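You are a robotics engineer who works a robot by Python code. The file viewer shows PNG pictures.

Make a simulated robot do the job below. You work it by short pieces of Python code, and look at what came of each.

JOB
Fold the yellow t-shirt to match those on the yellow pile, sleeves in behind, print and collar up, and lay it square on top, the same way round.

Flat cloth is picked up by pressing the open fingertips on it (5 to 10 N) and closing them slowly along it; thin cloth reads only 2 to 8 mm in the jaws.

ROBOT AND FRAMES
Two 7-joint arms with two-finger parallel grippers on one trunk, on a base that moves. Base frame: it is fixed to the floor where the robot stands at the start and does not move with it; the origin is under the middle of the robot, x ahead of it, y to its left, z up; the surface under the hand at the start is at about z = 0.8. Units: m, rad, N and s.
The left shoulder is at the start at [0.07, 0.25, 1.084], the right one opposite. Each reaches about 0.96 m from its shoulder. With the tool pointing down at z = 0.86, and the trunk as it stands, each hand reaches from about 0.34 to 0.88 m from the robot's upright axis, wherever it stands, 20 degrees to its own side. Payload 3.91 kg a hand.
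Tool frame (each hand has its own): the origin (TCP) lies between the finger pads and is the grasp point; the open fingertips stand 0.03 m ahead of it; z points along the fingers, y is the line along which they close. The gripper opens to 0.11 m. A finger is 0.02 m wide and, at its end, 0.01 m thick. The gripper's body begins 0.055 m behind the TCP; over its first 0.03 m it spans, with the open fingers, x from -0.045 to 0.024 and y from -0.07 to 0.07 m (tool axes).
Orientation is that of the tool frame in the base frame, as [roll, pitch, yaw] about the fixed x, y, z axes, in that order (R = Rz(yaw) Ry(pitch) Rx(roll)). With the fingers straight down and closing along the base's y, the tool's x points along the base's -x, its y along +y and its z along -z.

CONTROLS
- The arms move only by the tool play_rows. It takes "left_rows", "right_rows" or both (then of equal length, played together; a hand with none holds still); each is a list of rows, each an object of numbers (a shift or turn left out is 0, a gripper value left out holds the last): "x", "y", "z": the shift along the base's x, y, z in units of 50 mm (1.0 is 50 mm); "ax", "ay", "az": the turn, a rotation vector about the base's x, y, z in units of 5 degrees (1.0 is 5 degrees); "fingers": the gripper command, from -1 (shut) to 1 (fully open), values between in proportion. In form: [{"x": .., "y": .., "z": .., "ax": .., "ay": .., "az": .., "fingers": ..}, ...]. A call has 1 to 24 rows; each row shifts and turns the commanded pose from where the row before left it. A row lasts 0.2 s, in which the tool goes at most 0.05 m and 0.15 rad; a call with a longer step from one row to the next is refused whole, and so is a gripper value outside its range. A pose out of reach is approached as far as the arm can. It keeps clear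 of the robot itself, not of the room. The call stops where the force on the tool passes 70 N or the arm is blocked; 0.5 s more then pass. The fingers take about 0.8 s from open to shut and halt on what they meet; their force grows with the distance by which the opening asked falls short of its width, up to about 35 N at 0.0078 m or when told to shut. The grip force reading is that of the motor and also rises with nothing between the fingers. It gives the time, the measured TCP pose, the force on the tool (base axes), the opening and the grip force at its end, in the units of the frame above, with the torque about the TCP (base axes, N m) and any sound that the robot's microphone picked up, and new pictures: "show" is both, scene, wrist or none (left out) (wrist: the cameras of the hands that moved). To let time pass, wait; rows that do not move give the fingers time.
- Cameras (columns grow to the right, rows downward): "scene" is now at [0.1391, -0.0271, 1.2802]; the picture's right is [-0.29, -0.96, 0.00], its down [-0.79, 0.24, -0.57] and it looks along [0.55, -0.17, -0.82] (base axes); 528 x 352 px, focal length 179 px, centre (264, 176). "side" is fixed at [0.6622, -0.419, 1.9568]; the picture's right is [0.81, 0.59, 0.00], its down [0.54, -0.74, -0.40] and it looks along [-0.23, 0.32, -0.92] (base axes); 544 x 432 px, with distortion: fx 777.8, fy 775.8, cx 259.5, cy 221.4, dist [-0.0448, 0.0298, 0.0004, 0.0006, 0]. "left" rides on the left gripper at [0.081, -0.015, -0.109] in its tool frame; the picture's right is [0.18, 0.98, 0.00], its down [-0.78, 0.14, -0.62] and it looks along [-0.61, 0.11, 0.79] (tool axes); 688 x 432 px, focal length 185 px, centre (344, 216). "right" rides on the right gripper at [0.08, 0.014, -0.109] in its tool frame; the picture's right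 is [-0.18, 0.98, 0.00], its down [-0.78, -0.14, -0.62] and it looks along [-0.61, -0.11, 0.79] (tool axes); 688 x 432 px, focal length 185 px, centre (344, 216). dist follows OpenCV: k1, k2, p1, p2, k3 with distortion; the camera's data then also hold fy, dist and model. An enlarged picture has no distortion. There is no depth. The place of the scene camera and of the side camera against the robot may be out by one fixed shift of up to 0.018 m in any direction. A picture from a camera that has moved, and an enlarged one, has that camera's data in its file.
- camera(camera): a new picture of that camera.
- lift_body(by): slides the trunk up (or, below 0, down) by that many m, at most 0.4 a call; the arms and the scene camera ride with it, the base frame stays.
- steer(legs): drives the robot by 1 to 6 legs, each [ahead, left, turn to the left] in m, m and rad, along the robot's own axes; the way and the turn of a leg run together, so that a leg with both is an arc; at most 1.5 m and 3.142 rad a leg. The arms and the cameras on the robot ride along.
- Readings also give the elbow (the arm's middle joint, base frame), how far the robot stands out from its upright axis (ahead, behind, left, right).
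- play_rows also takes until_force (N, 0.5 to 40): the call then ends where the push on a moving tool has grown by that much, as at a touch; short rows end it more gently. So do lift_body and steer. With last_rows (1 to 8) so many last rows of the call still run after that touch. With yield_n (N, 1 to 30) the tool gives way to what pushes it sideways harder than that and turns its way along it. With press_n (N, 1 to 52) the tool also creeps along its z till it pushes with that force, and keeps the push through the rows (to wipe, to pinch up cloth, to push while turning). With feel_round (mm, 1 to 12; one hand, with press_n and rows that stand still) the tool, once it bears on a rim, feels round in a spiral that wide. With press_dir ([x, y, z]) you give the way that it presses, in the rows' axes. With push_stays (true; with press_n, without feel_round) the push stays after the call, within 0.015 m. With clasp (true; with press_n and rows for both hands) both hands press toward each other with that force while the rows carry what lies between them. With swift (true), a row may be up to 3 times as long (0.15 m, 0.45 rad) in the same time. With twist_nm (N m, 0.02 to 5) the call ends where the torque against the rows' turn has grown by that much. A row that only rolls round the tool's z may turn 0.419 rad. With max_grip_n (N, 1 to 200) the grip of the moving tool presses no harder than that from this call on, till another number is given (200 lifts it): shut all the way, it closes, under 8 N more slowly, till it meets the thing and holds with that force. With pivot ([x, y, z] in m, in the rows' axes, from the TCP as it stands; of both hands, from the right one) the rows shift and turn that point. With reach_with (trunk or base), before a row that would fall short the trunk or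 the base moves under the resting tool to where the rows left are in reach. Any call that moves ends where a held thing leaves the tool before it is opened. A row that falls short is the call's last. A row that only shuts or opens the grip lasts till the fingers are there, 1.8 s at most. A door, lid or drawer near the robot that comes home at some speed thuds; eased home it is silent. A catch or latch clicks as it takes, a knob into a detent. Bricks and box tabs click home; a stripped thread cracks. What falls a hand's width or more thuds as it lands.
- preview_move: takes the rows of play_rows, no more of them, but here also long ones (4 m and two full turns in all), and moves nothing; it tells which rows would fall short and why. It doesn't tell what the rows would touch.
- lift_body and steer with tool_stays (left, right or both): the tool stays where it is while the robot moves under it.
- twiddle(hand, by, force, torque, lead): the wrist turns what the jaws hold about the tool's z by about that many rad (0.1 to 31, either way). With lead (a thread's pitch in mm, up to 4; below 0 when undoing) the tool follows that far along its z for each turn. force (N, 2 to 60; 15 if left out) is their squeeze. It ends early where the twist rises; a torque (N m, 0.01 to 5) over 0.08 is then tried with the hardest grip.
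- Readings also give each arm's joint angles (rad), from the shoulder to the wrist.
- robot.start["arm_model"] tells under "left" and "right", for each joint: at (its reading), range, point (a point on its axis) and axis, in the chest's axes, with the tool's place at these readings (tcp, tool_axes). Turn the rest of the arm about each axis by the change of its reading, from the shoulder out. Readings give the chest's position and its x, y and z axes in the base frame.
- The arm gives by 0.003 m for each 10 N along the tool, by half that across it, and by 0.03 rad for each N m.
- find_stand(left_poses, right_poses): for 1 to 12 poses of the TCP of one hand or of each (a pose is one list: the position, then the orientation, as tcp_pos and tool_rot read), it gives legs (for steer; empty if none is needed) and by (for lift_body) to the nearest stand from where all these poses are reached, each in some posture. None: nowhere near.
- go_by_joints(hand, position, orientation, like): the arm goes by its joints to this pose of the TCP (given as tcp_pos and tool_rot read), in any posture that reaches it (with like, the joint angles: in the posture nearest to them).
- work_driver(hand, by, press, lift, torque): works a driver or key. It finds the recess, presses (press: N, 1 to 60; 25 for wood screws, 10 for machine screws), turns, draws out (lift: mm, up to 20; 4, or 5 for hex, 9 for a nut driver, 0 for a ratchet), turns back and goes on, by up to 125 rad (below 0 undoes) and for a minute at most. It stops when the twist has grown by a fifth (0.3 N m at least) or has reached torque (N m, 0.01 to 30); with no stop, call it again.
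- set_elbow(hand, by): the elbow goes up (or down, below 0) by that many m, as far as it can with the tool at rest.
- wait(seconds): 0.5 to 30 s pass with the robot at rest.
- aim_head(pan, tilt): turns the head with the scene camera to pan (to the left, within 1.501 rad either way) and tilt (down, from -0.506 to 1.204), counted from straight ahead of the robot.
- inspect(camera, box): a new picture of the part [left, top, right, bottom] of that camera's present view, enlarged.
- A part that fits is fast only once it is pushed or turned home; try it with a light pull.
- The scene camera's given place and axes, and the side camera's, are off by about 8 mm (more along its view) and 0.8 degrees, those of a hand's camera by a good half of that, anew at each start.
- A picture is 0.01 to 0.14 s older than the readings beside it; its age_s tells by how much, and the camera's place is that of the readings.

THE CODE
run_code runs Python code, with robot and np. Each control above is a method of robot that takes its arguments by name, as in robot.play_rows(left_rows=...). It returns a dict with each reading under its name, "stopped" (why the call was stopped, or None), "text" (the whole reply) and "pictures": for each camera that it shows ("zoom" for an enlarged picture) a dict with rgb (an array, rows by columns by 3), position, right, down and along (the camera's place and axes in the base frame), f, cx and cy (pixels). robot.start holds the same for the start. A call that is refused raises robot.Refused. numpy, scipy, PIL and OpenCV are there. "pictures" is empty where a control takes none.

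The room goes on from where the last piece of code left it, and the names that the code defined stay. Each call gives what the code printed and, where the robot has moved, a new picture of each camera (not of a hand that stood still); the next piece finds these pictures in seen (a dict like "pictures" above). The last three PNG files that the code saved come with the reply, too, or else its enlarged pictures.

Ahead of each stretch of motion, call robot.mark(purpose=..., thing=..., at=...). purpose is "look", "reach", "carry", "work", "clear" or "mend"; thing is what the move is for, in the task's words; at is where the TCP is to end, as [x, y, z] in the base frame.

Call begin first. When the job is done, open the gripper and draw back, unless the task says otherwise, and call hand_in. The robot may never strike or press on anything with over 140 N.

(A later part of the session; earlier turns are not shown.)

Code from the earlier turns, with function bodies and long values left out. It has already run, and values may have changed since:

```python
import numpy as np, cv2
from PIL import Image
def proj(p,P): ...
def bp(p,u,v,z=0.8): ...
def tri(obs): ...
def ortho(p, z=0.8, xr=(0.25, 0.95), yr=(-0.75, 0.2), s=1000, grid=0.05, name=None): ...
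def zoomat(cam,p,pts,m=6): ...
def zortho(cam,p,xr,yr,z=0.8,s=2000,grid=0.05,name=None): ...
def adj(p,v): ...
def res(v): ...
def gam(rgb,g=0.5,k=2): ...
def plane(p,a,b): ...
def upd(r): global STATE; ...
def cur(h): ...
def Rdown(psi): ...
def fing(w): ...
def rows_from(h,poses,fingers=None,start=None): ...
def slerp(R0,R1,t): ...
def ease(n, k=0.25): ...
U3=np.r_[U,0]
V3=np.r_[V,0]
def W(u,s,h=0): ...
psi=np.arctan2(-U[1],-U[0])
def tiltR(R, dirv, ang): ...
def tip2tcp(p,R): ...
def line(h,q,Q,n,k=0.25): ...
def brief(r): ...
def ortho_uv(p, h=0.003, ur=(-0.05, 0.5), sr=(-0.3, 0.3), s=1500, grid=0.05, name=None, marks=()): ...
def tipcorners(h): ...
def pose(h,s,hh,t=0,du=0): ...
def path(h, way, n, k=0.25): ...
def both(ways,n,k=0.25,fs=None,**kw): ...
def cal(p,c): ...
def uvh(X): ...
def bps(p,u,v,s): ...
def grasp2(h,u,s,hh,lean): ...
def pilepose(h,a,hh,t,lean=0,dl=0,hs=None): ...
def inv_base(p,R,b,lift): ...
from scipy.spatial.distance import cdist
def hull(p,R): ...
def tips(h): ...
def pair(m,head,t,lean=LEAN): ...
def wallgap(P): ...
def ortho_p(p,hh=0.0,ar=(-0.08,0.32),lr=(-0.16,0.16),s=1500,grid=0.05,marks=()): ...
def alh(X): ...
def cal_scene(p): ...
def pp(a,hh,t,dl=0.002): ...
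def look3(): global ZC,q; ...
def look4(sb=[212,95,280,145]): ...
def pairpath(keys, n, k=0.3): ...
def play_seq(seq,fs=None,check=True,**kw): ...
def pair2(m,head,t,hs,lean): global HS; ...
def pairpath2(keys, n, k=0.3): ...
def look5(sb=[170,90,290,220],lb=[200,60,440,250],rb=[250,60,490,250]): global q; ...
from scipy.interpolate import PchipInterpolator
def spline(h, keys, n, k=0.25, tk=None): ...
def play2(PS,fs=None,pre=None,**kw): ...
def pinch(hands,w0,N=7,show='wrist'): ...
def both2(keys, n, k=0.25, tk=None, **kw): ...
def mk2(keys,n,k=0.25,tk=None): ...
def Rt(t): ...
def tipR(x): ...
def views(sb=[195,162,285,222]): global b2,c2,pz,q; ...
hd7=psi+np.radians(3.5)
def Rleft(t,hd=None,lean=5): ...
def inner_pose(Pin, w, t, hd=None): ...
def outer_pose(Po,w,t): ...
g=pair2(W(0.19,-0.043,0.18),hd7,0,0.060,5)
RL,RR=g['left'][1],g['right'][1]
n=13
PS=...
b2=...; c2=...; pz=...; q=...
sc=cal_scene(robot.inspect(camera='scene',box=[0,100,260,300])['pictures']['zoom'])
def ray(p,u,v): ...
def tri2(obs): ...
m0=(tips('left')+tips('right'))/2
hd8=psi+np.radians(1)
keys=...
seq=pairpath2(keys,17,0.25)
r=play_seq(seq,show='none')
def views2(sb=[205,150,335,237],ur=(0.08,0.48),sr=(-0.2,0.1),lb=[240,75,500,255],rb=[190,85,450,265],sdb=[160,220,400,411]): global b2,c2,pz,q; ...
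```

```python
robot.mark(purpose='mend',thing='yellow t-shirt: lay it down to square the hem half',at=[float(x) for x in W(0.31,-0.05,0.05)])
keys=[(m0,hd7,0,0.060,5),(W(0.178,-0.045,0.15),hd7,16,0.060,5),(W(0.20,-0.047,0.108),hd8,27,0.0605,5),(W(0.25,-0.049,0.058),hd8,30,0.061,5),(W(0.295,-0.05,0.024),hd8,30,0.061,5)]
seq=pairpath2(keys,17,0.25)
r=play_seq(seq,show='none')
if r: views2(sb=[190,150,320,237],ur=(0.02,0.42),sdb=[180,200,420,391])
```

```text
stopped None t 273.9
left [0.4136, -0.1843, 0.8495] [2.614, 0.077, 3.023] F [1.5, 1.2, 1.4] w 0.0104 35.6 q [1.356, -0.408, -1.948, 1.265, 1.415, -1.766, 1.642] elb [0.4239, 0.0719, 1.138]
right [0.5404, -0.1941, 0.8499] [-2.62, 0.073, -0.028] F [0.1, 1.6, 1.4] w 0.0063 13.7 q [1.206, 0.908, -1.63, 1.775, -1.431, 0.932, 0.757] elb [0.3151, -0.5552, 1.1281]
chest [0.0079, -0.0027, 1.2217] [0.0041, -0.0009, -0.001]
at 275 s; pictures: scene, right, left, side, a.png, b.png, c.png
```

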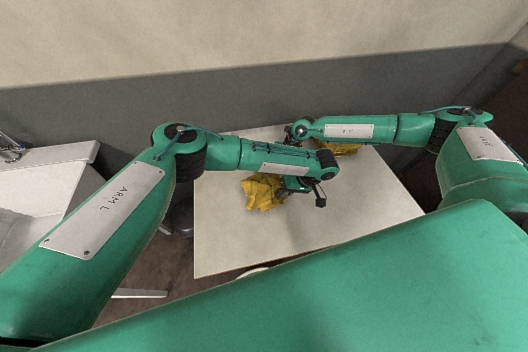

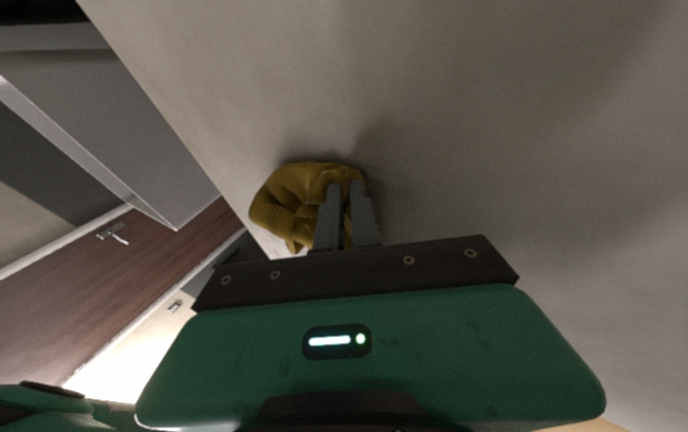

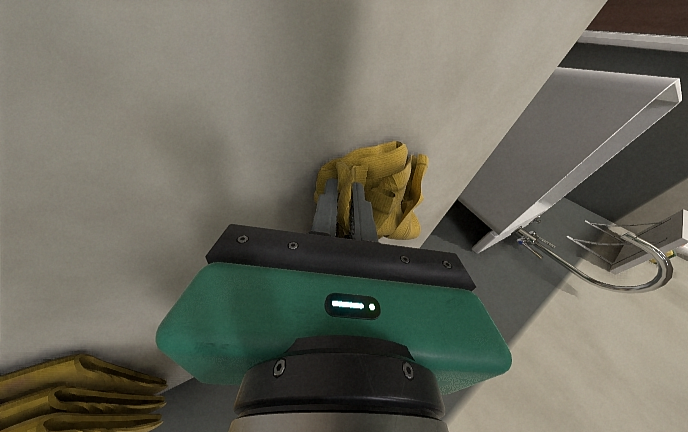

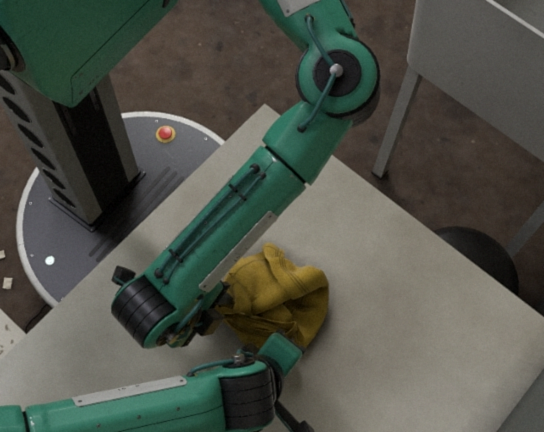

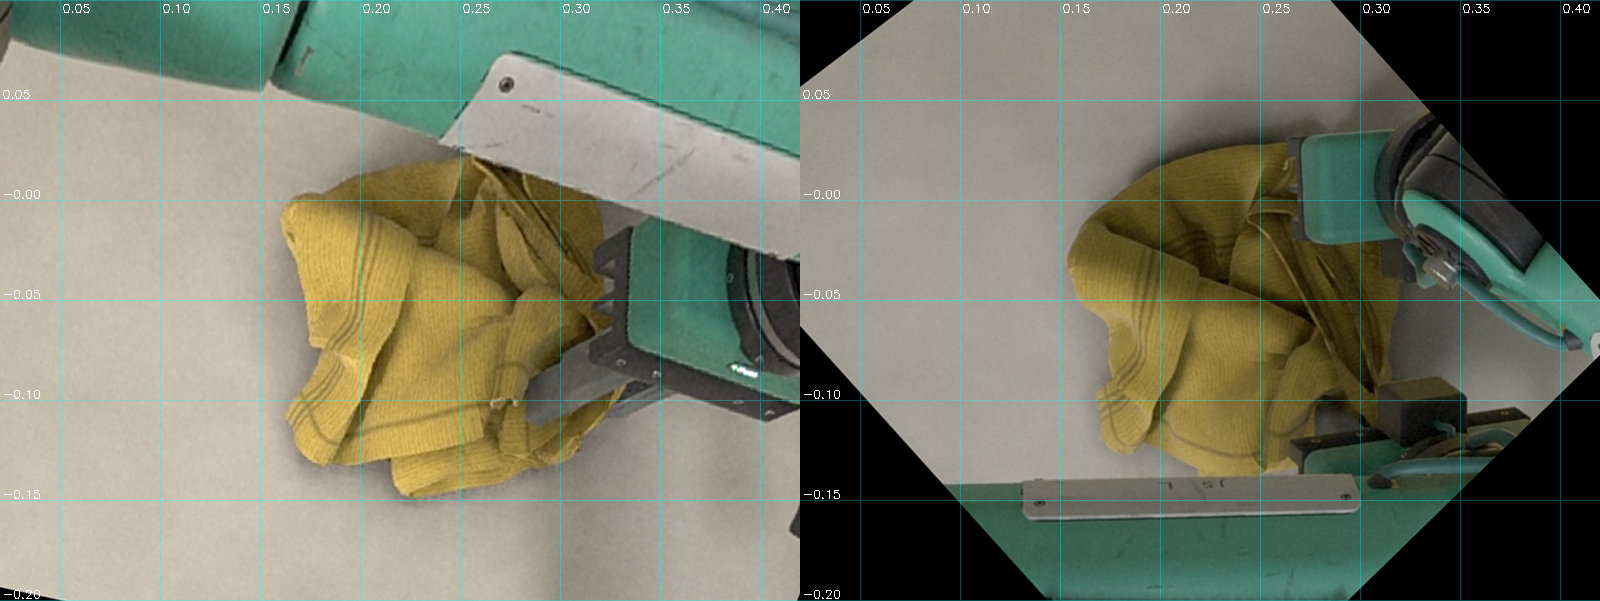

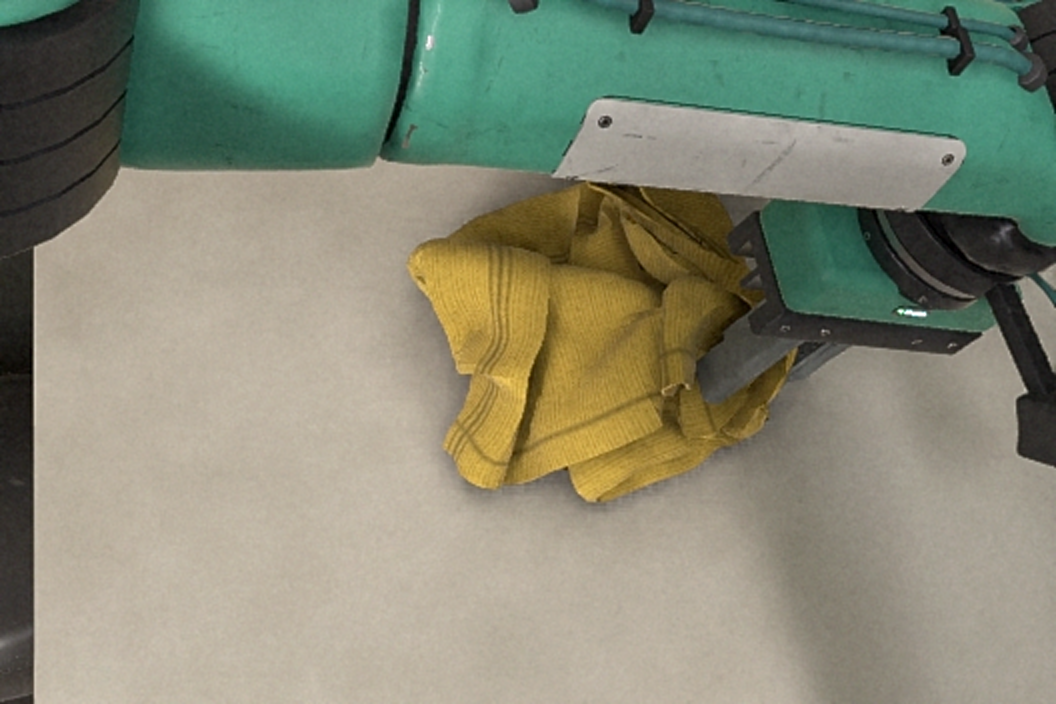

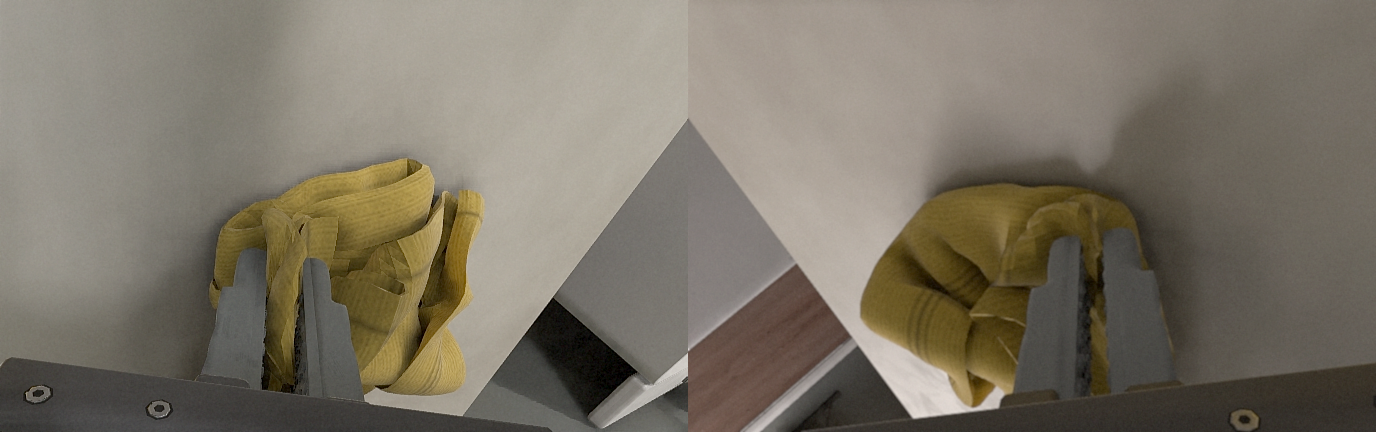

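```python
m0=(tips('left')+tips('right'))/2
keys=[(m0,hd8,30,0.061,5),(W(0.325,-0.047,0.034),hd8,20,0.061,5),(W(0.362,-0.044,0.024),hd8,14,0.061,5)]
seq=pairpath2(keys,7,0.3)
PL=[s['left'] for s in seq]; PR=[s['right'] for s in seq]
TL,RL=tipR(PL[-1])
add=[(TL+[0,0,0.001],0.02),(TL+0.006*U3+[0,0,0.002],0.032),(TL+0.012*U3+[0,0,0.006],0.04),(TL+0.018*U3+[0,0,0.022],0.04),(TL+0.016*U3-0.005*V3+[0,0,0.05],0.04),(TL+0.008*U3-0.012*V3+[0,0,0.075],0.04),(TL+0.0*U3-0.016*V3+[0,0,0.085],0.04)]
fl=[None]*len(PL)+[fing(w) for _,w in add]
PL+= [(tip2tcp(x,RL),RL) for x,_ in add]; PR+=[PR[-1]]*len(add)
r=play2({'left':PL,'right':PR},fs={'left':fl},show='none')
if r: views2(sb=[205,150,335,237],ur=(0.08,0.48),sdb=[160,220,400,411])
```

```text
min gap 0.038
wall gap 0.183
left hand would fall short: row 10, 11 (row 10: the arm would meet the robot's body; short by 0.007 m and 0.0 rad; another posture of the arm reaches the last pose; with reach_with the robot looks for a place from which the rows are in reach)
at 279 s; pictures: scene, side
```

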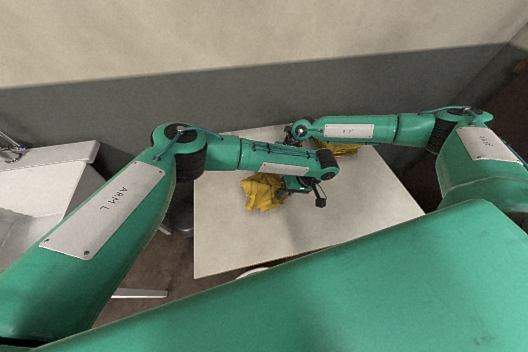

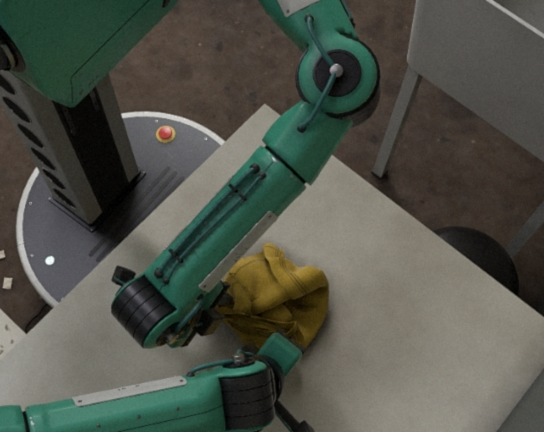

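```python
keys=[(m0,hd8,30,0.061,5),(W(0.325,-0.046,0.034),hd8,17,0.061,5),(W(0.360,-0.042,0.024),hd8,6,0.061,5)]
seq=pairpath2(keys,8,0.3)
PL=[s['left'] for s in seq]; PR=[s['right'] for s in seq]
TL,RL=tipR(PL[-1])
add=[(TL+[0,0,0.001],0.02),(TL+0.006*U3+[0,0,0.001],0.032),(TL+0.012*U3+[0,0,0.003],0.044),(TL+0.017*U3+[0,0,0.015],0.05),(TL+0.016*U3-0.003*V3+[0,0,0.045],0.05),(TL+0.008*U3-0.008*V3+[0,0,0.072],0.05),(TL+0.0*U3-0.012*V3+[0,0,0.082],0.05)]
fl=[None]*len(PL)+[fing(w) for _,w in add]
PL+= [(tip2tcp(x,RL),RL) for x,_ in add]; PR+=[PR[-1]]*len(add)
r=play2({'left':PL,'right':PR},fs={'left':fl},show='none')
if r: views2(sb=[205,150,335,237],ur=(0.08,0.48),sdb=[160,220,400,411])
```

```text
min gap 0.038
wall gap 0.182
stopped None t 287.0
left [0.4046, -0.2371, 0.9363] [3.04, 0.087, 3.065] F [0.2, 0.2, -0.3] w 0.0502 0.1 q [1.445, -0.302, -1.71, 1.478, 1.384, -1.571, 1.731] elb [0.447, 0.1101, 1.1699]
right [0.5439, -0.2468, 0.8548] [-3.032, 0.093, -0.063] F [0.2, 0.7, 0.3] w 0.0061 13.1 q [1.351, 0.867, -1.74, 1.787, -1.651, 1.232, 0.983] elb [0.3369, -0.5442, 1.157]
chest [0.008, -0.0023, 1.2201] [0.0041, -0.0009, -0.001]
at 288 s; pictures: scene, right, left, side, a.png, b.png, c.png
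```

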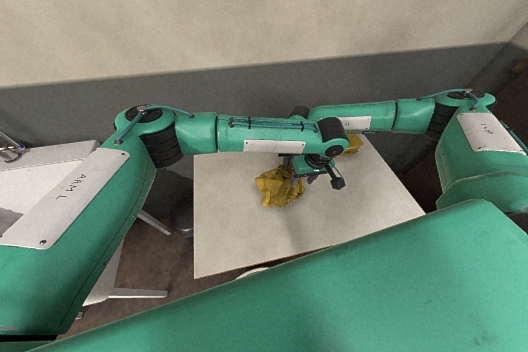

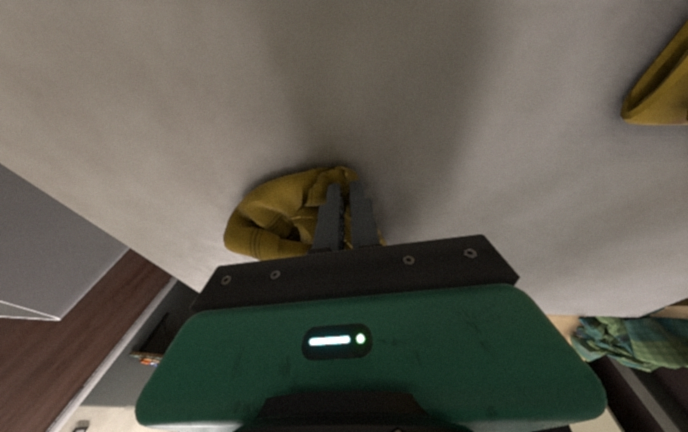

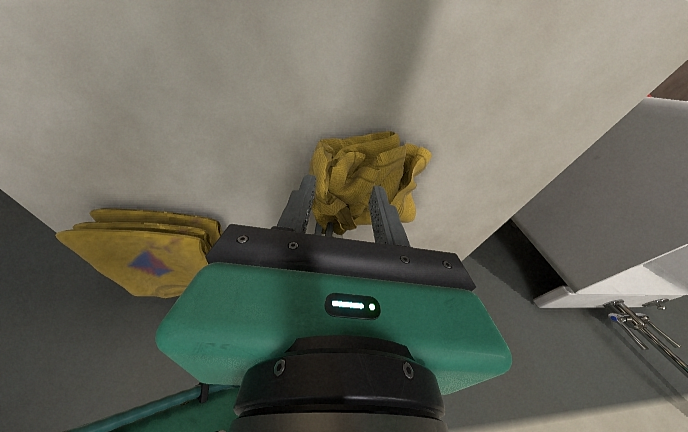

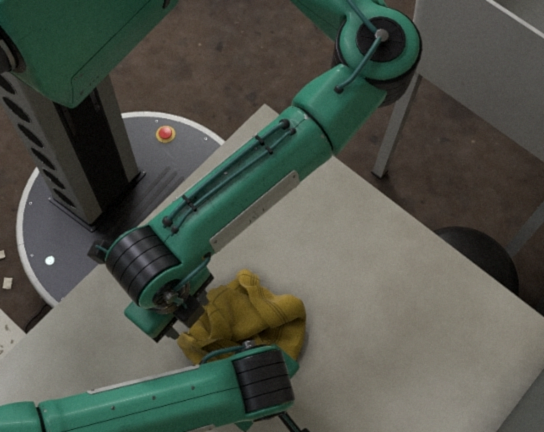

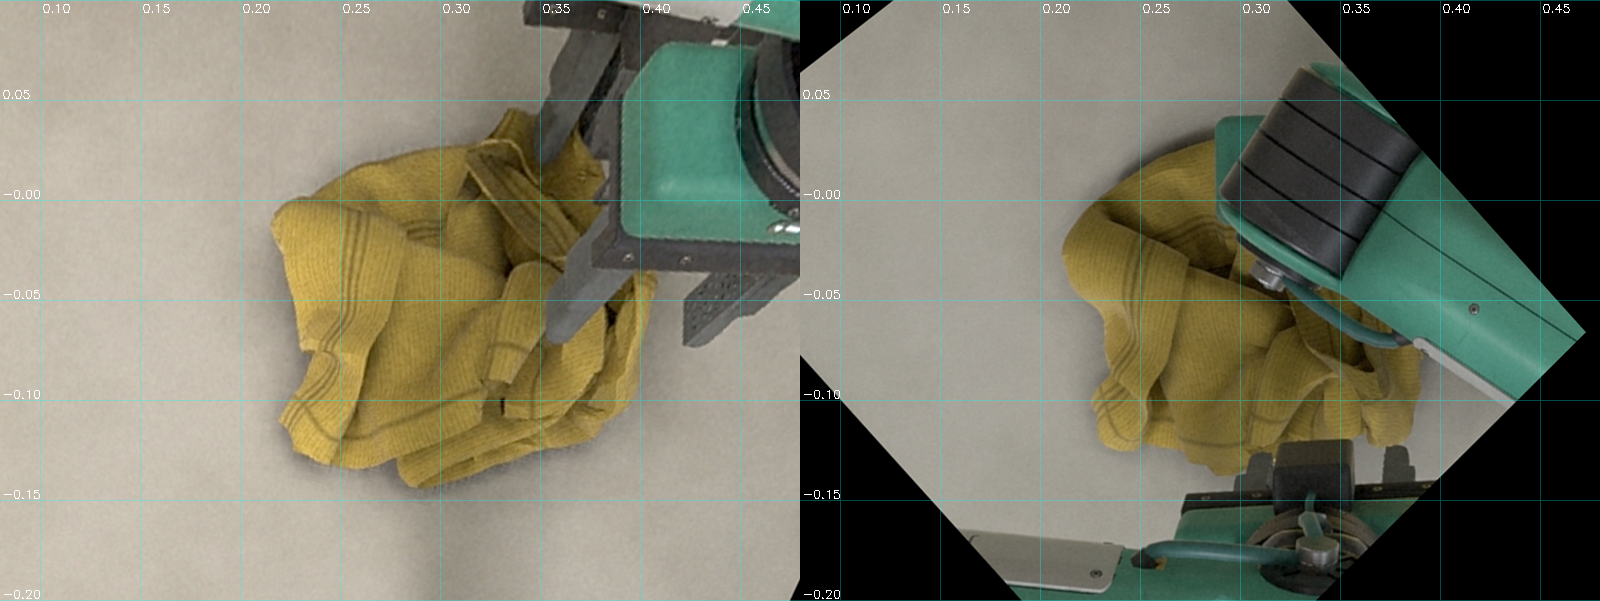

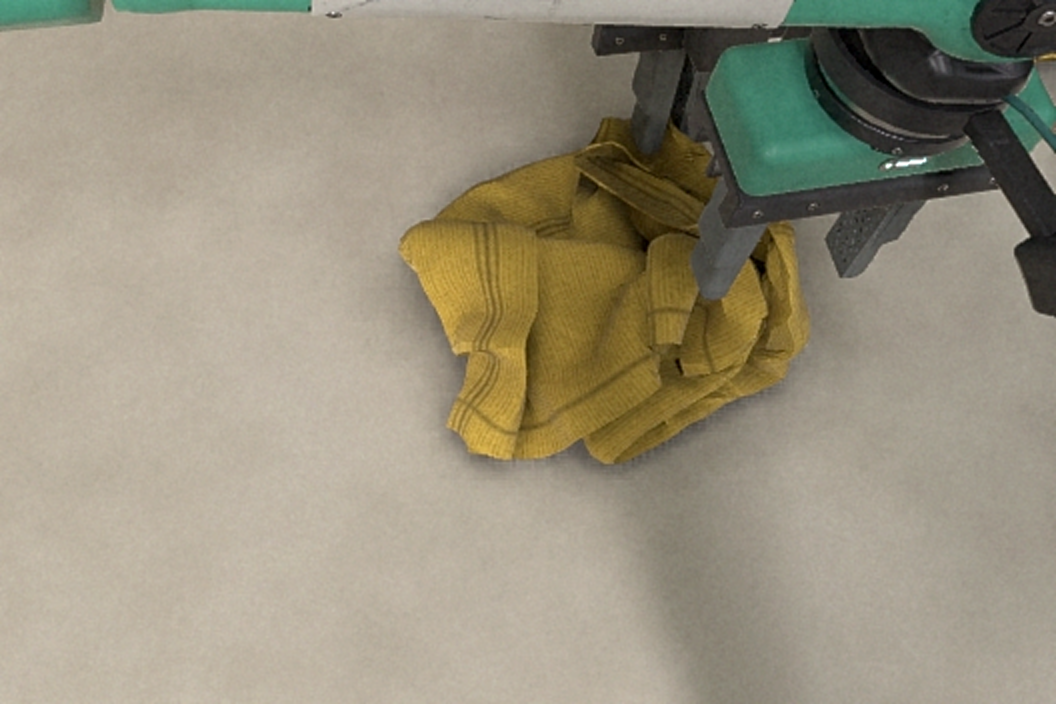

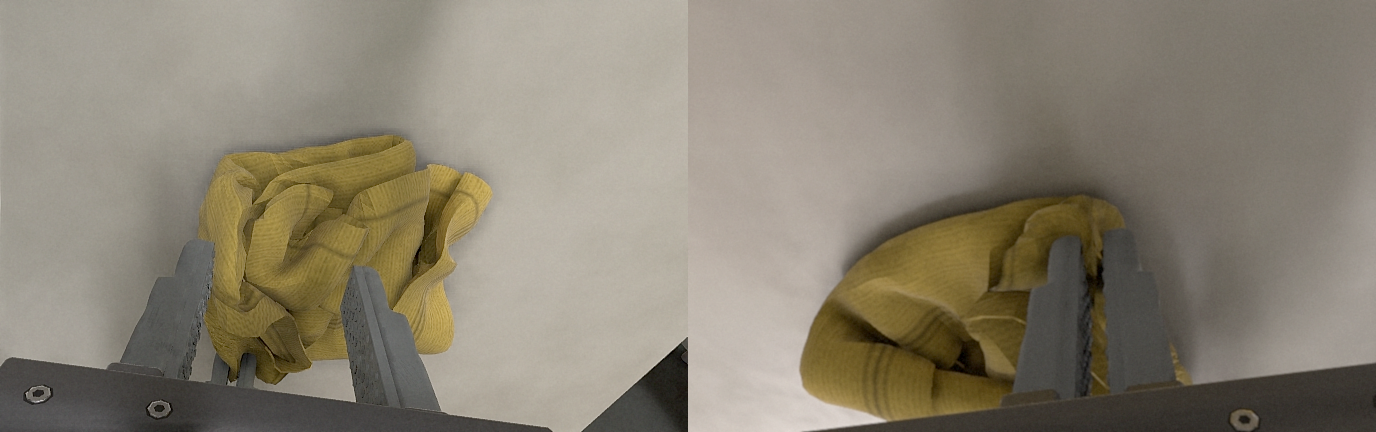

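```python
q=cal_scene(robot.inspect(camera='scene',box=[248,168,314,212])['pictures']['zoom']); Image.fromarray(gam(q['rgb'],1.0,2)).save('b.png')
pz=cal(robot.inspect(camera='side',box=[205,260,315,348])['pictures']['zoom'],'side')
Image.fromarray(np.hstack([ortho_uv(q,0.02,(0.19,0.42),(-0.16,0.03),3600),ortho_uv(pz,0.02,(0.19,0.42),(-0.16,0.03),3600)])).save('a.png')
c2=robot.inspect(camera='left',box=[305,120,445,230])['pictures']['zoom']; Image.fromarray(gam(c2['rgb'],0.8,2)).save('c.png')
```

```text
at 288 s; pictures: b.png, a.png, c.png
```

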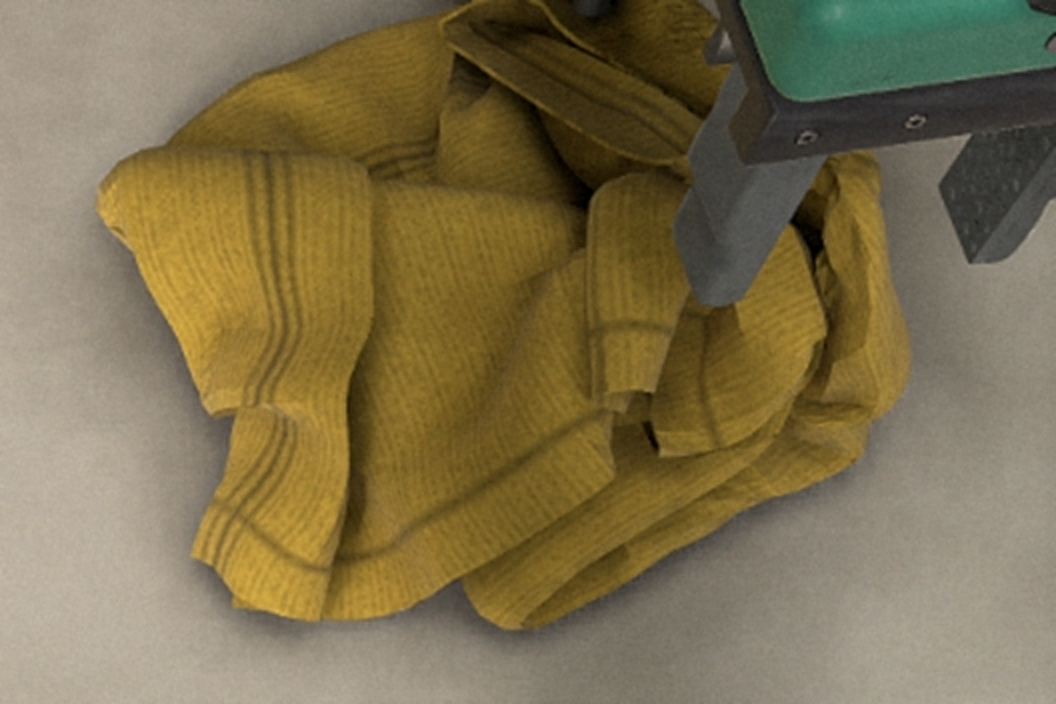

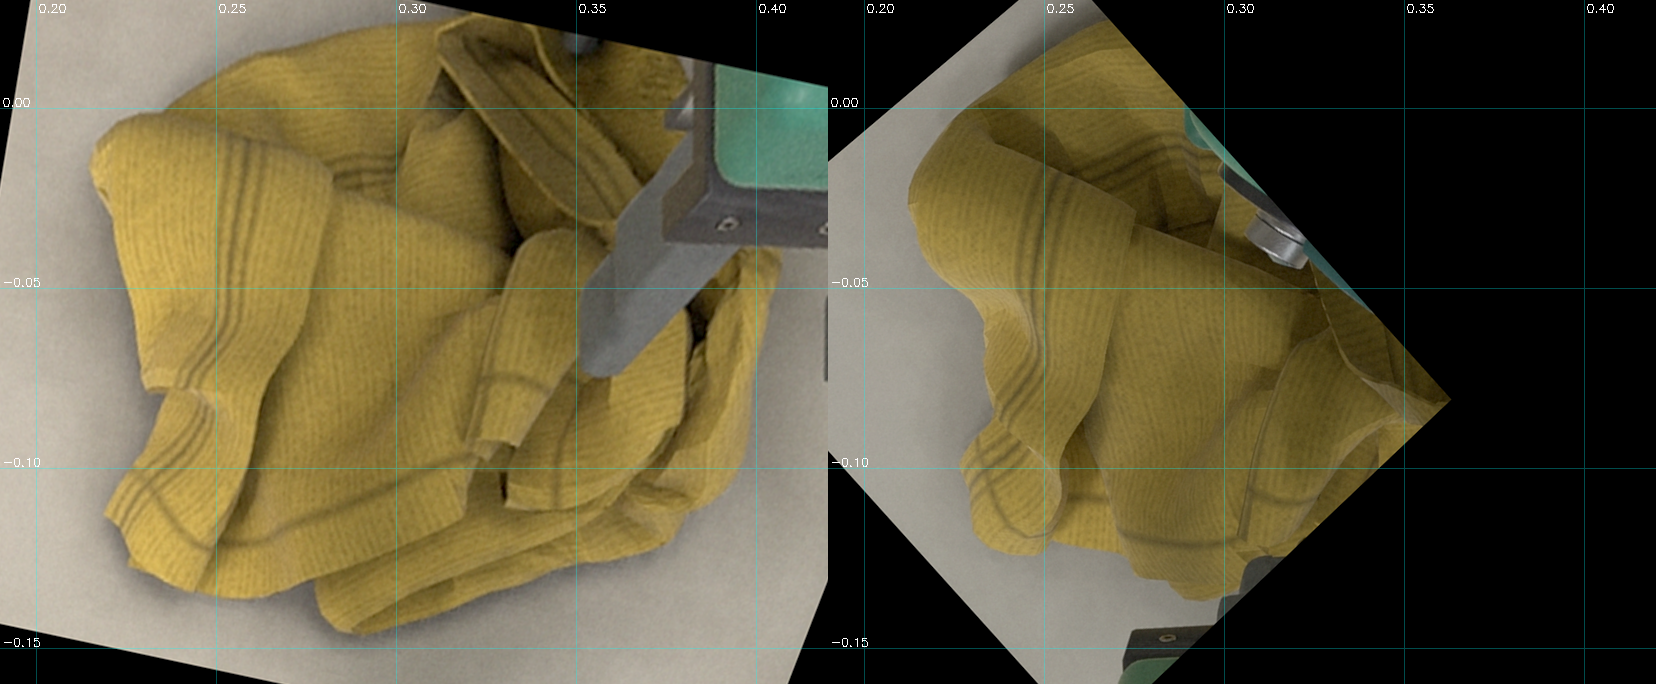

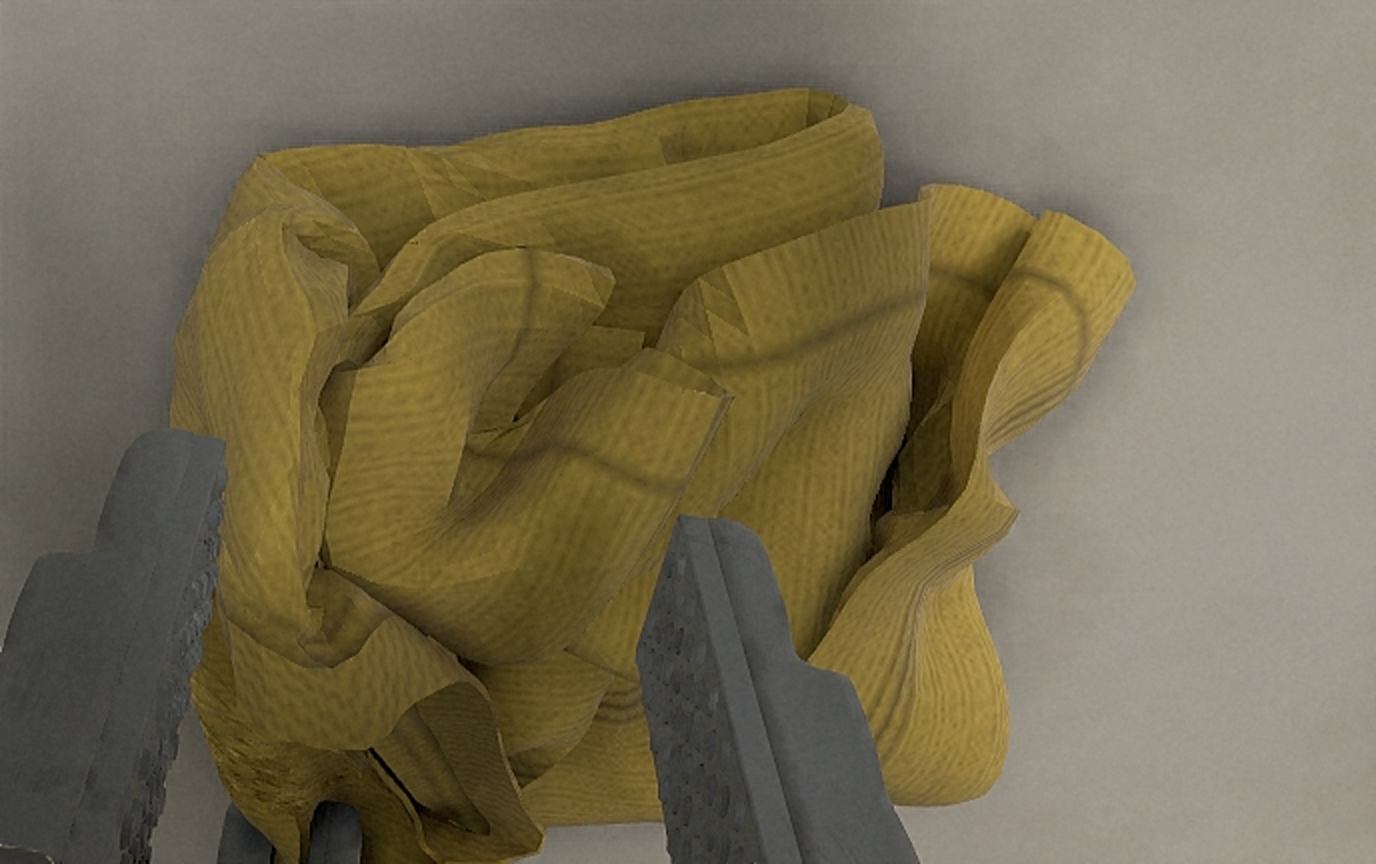

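```python
RL0=pair2(np.zeros(3),psi+np.radians(-8),0,0.058,0)['left'][1]
tgt=W(0.237,-0.109,0.008)
robot.mark(purpose='mend',thing='far hem corner of the yellow t-shirt',at=[float(x) for x in tgt+[0,0,0.025]])
PL=spline('left',[(W(0.27,-0.112,0.09),RL0),(tgt+[0,0,0.045],RL0),(tgt,RL0)],10)
r=play2({'left':PL},fs={'left':[fing(0.038)]*10},show='none')
c2=robot.inspect(camera='left',box=[240,110,450,250])['pictures']['zoom']
r=pinch(['left'],0.038,N=7,show='none')
c3=robot.inspect(camera='left',box=[240,110,450,250])['pictures']['zoom']
Image.fromarray(gam(np.hstack([c2['rgb'],c3['rgb']]),0.8,1)).save('c.png'); print(uvh(tips('left')))
```

```text
wall gap 0.366
stopped None t 290.7
left [0.4247, -0.1105, 0.8369] [-3.142, -0.007, 2.91] F [0.0, 0.0, 0.2] w 0.0384 0.0 q [1.299, 0.056, -1.806, 1.714, 1.264, -1.372, 1.494] elb [0.4591, 0.2512, 1.1079]
right [0.5439, -0.2469, 0.8547] [-3.032, 0.091, -0.063] F [0.1, 0.8, 0.4] w 0.0061 12.8 q [1.349, 0.869, -1.74, 1.787, -1.651, 1.23, 0.981] elb [0.3369, -0.5442, 1.157]
chest [0.0084, -0.0016, 1.2203] [0.0041, -0.0009, -0.001]
pressed [([0.425, -0.111, 0.832], [-0.2, 0.0, 5.3])]
stopped None t 303.2
left [0.4245, -0.1113, 0.8318] [-3.135, -0.003, 2.908] F [-0.3, -0.3, 7.1] w 0.0074 4.9 q [1.288, 0.058, -1.808, 1.709, 1.25, -1.361, 1.491] elb [0.458, 0.251, 1.1039]
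right [0.5437, -0.2469, 0.8548] [-3.032, 0.091, -0.063] F [0.2, 0.7, 0.4] w 0.0061 12.9 q [1.349, 0.869, -1.74, 1.785, -1.651, 1.23, 0.981] elb [0.3369, -0.5442, 1.157]
chest [0.0078, -0.0016, 1.2203] [0.0041, -0.0009, -0.001]
[ 0.23776491 -0.10933229  0.00180079]
at 303 s; pictures: scene, left, side, c.png
```

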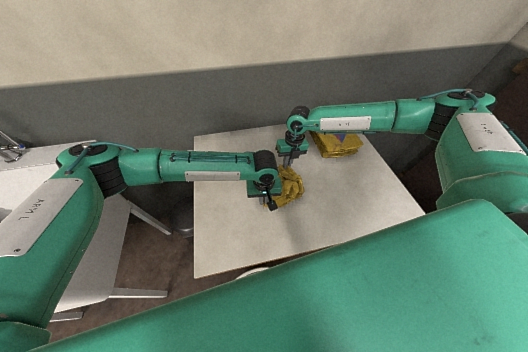

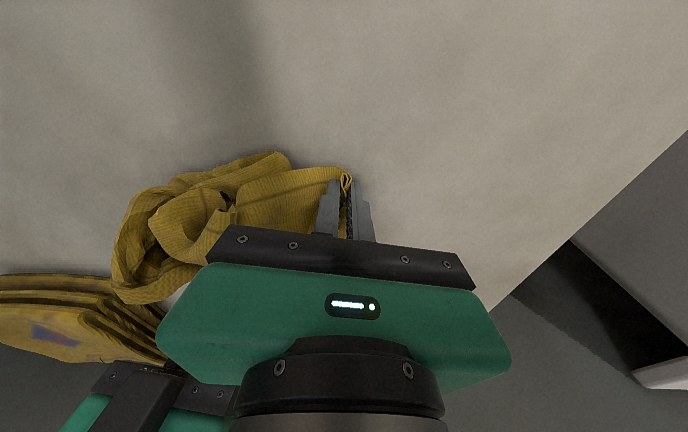

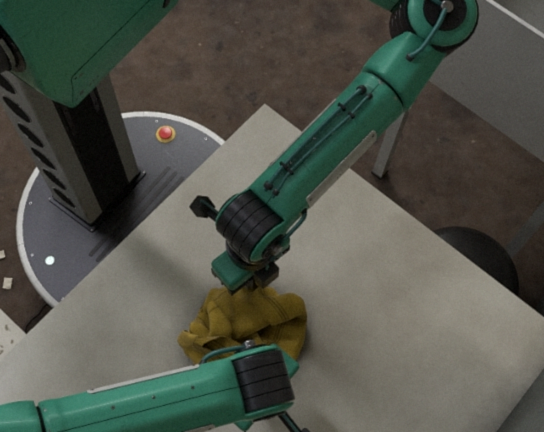

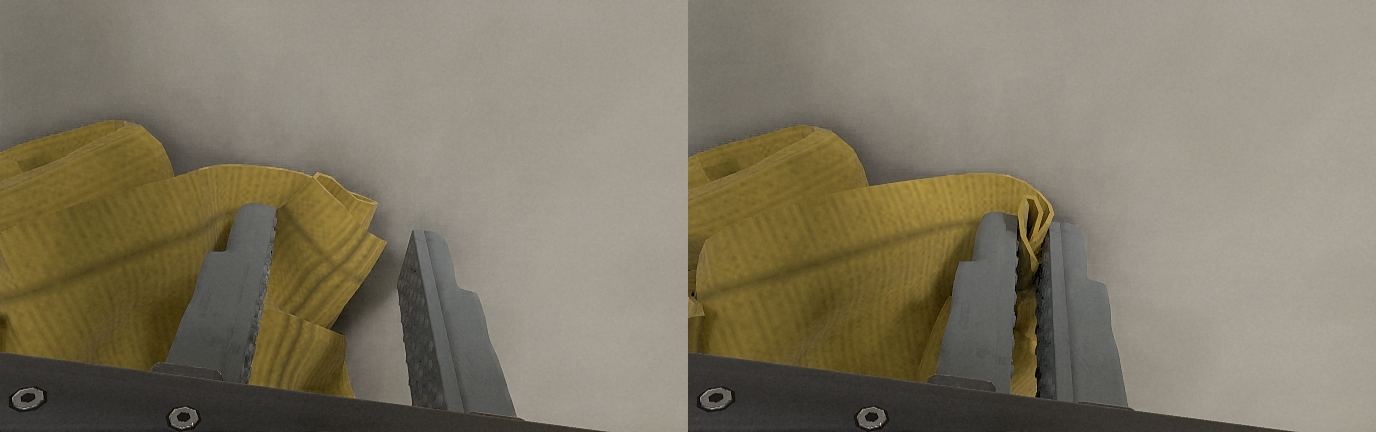

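```python
Rend=Rdown(psi)
robot.mark(purpose='mend',thing='hem half of the yellow t-shirt: draw it out straight',at=[float(x) for x in W(0.06,0.022,0.05)])
RLc=cur('left')[1]
PL=spline('left',[(W(0.215,-0.105,0.05),slerp(RLc,Rend,0.15)),(W(0.15,-0.06,0.07),slerp(RLc,Rend,0.55)),(W(0.095,0.0,0.05),slerp(RLc,Rend,0.9)),(W(0.065,0.02,0.022),Rend)],17)
r=play2({'left':PL},show='none')
if r: views2(sb=[190,140,335,237],ur=(-0.02,0.48),sdb=[170,190,430,397],lb=[150,60,540,300])
```

```text
wall gap 0.204
stopped None t 307.0
left [0.5695, 0.05, 0.8489] [3.14, 0.003, 1.48] F [0.1, -0.6, -0.2] w 0.0036 35.5 q [1.429, 0.391, -1.85, 1.63, 1.408, -1.244, -0.372] elb [0.4481, 0.3822, 1.161]
right [0.5438, -0.2467, 0.8547] [-3.032, 0.091, -0.063] F [0.3, 0.8, 0.4] w 0.0061 13.0 q [1.351, 0.871, -1.74, 1.789, -1.651, 1.232, 0.981] elb [0.336, -0.5451, 1.157]
chest [0.0089, -0.0009, 1.2194] [0.0041, -0.0009, -0.001]
at 307 s; pictures: scene, left, side, a.png, b.png, c.png
```

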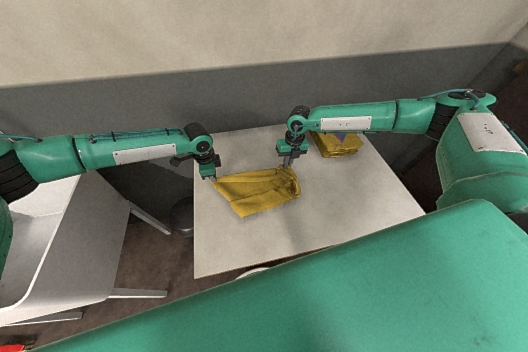

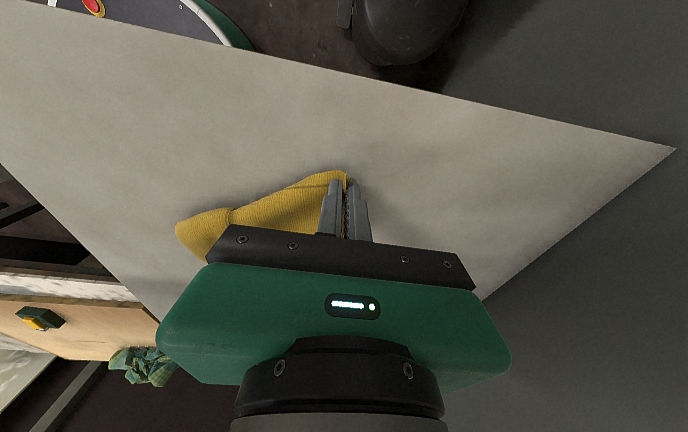

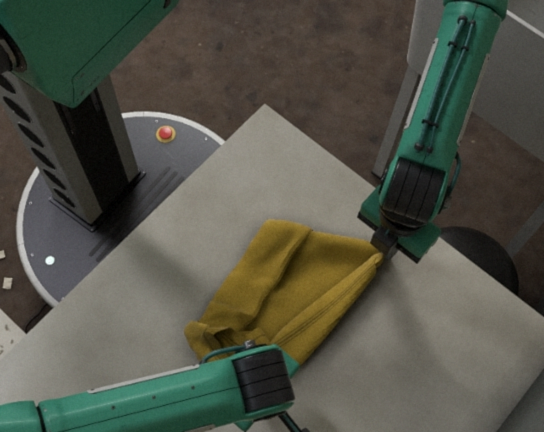

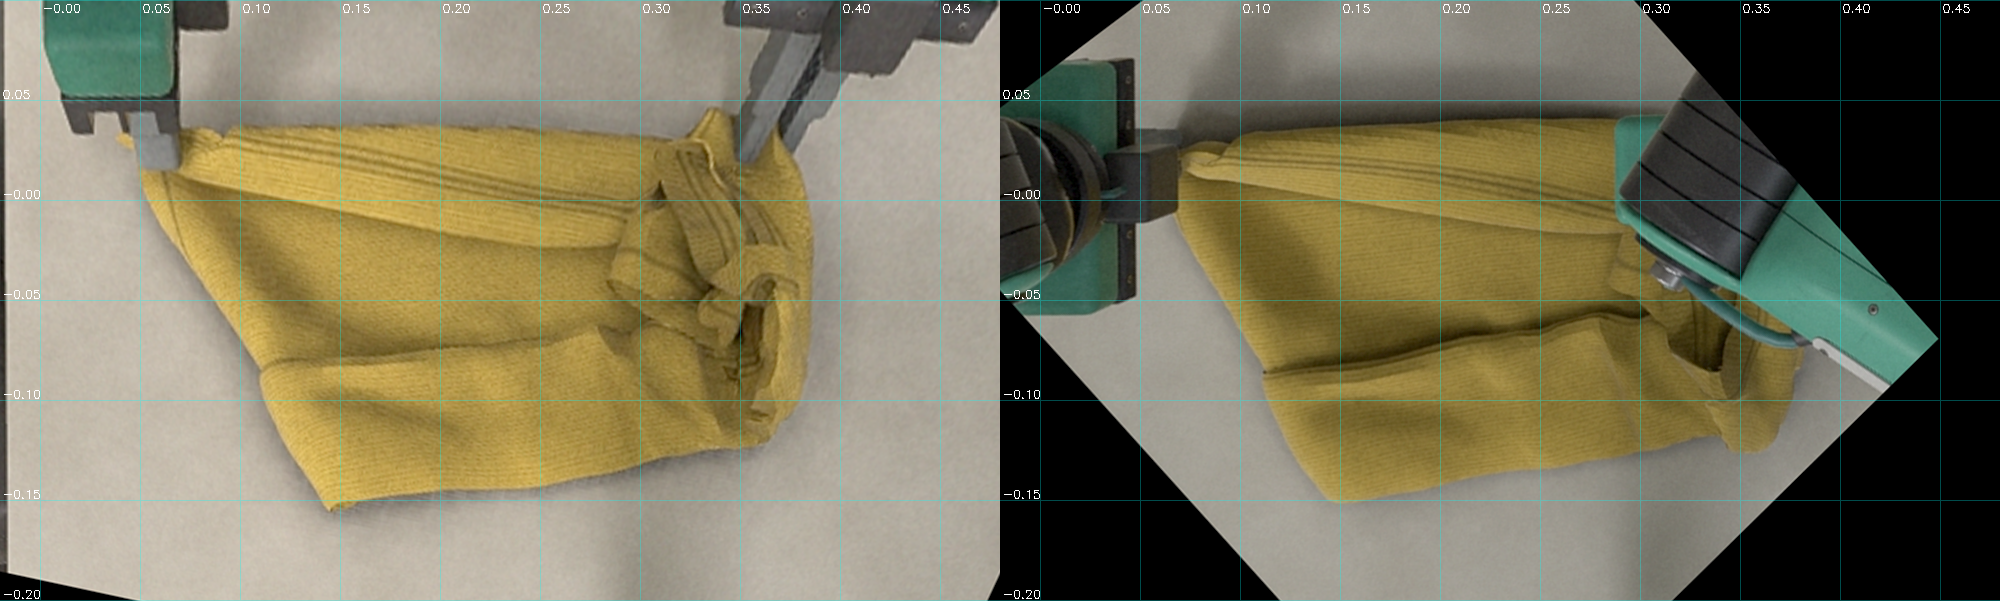

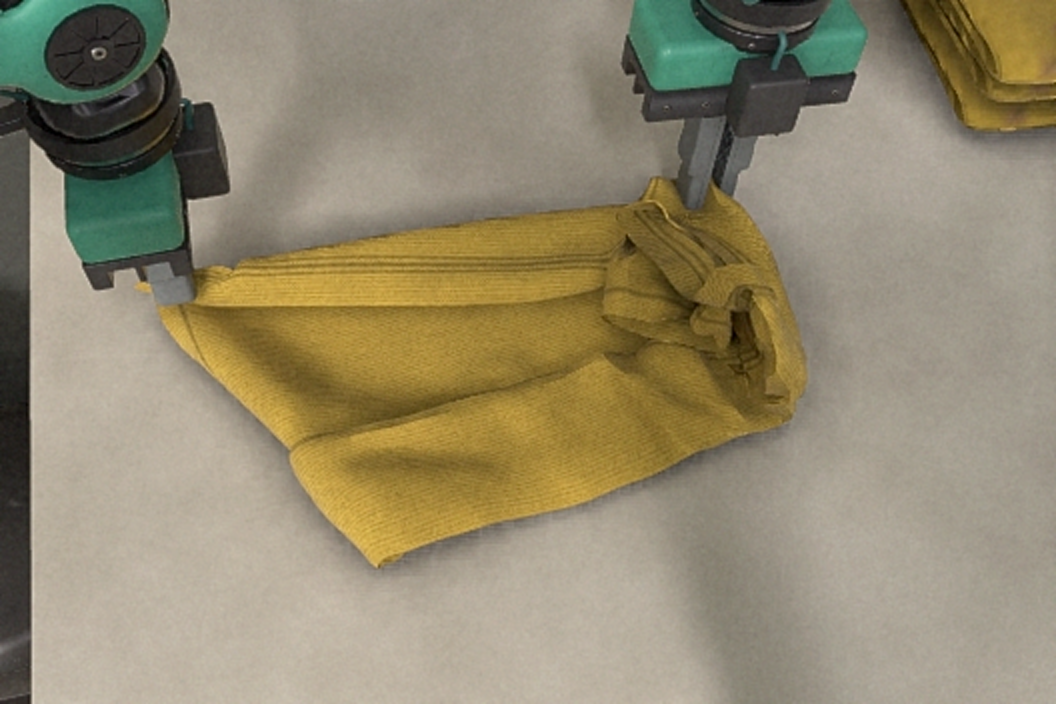

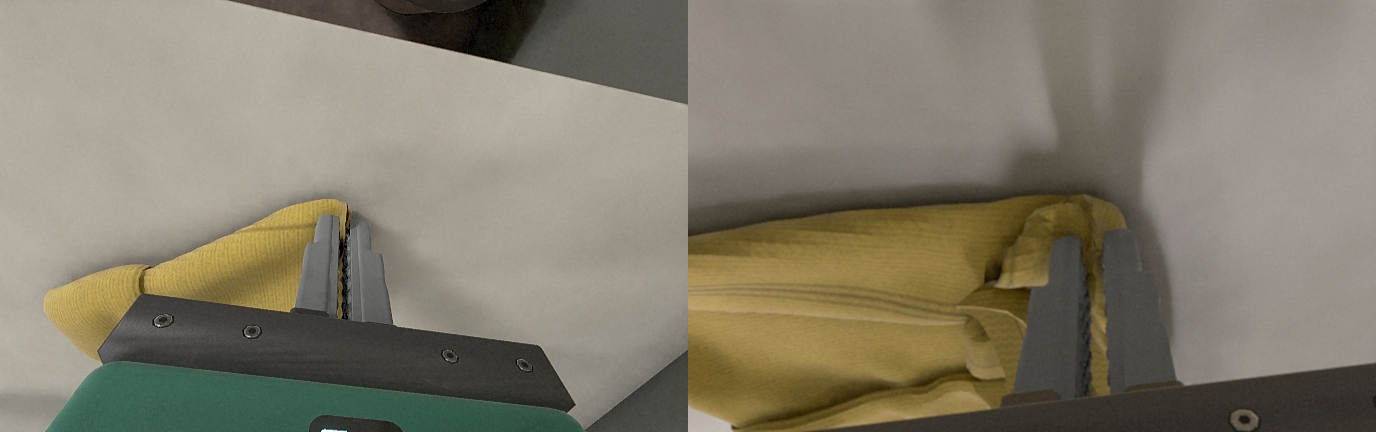

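```python
Rlay=tiltR(Rdown(psi),V3,np.radians(32))
PL=spline('left',[(W(0.061,0.028,0.016),slerp(cur('left')[1],Rlay,0.7)),(W(0.060,0.026,0.009),Rlay)],5)
TL=W(0.060,0.026,0.009)
add=[(TL+[0,0,0.002],0.012),(TL-0.004*V3+[0,0,0.005],0.018),(TL-0.016*V3+[0,0,0.009],0.018),(TL-0.034*V3+[0,0,0.016],0.018),(TL-0.055*V3+[0,0,0.035],0.018)]
fl=[None]*5+[fing(w) for _,w in add]; PL+=[(tip2tcp(x,Rlay),Rlay) for x,_ in add]
RL1=pair2(np.zeros(3),psi+np.radians(5),0,0.058,0)['left'][1]
tgt=W(0.181,-0.128,0.05)
n=13; tt=ease(n,0.3); P0=add[-1][0]
Xs=PchipInterpolator([0,0.45,1],np.array([P0,W(0.115,-0.085,0.07),tgt]))(tt)
for x,t in zip(Xs,tt):
    R=slerp(Rlay,RL1,t); PL.append((tip2tcp(x,R),R)); fl.append(fing(0.038))
rows=rows_from('left',PL); print(max(np.linalg.norm([r['ax'],r['ay'],r['az']]) for r in rows)*np.radians(5))
if max(np.linalg.norm([r['ax'],r['ay'],r['az']]) for r in rows)*np.radians(5)>0.149:
    PL=PL[:10]; fl=fl[:10]; n=14; tt=ease(n,0.15); Xs=PchipInterpolator([0,0.45,1],np.array([P0,W(0.115,-0.085,0.07),tgt]))(tt)
    for x,t in zip(Xs,tt):
        R=slerp(Rlay,RL1,t); PL.append((tip2tcp(x,R),R)); fl.append(fing(0.038))
    rows=rows_from('left',PL); print([round(np.linalg.norm([r['ax'],r['ay'],r['az']])*np.radians(5),3) for r in rows])
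robot.mark(purpose='mend',thing='tucked near hem corner of the yellow t-shirt',at=[float(x) for x in W(0.181,-0.128,0.035)])
r=play2({'left':PL},fs={'left':fl},show='none')
if r: views2(sb=[190,140,335,237],ur=(-0.02,0.48),sdb=[170,190,430,397],lb=[150,60,540,300])
```

```text
0.16927943534550585
[np.float64(0.075), np.float64(0.137), np.float64(0.137), np.float64(0.135), np.float64(0.074), np.float64(0.0), np.float64(0.0), np.float64(0.0), np.float64(0.0), np.float64(0.0), np.float64(0.054), np.float64(0.119), np.float64(0.138), np.float64(0.138), np.float64(0.138), np.float64(0.138), np.float64(0.138), np.float64(0.138), np.float64(0.138), np.float64(0.138), np.float64(0.138), np.float64(0.138), np.float64(0.119), np.float64(0.054)]
wall gap 0.208
stopped None t 312.3
left [0.4107, -0.0536, 0.8811] [3.133, -0.004, -3.141] F [0.2, 0.2, -0.3] w 0.0382 0.0 q [1.045, 0.213, -1.464, 1.923, 1.08, -1.737, 1.648] elb [0.418, 0.313, 1.024]
right [0.5439, -0.2469, 0.8546] [-3.032, 0.091, -0.063] F [0.1, 0.9, 0.4] w 0.0061 12.7 q [1.349, 0.869, -1.74, 1.785, -1.651, 1.23, 0.981] elb [0.3371, -0.5449, 1.1579]
chest [0.0085, -0.0015, 1.2204] [0.0041, -0.0009, -0.001]
at 312 s; pictures: scene, left, side, a.png, b.png, c.png
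```

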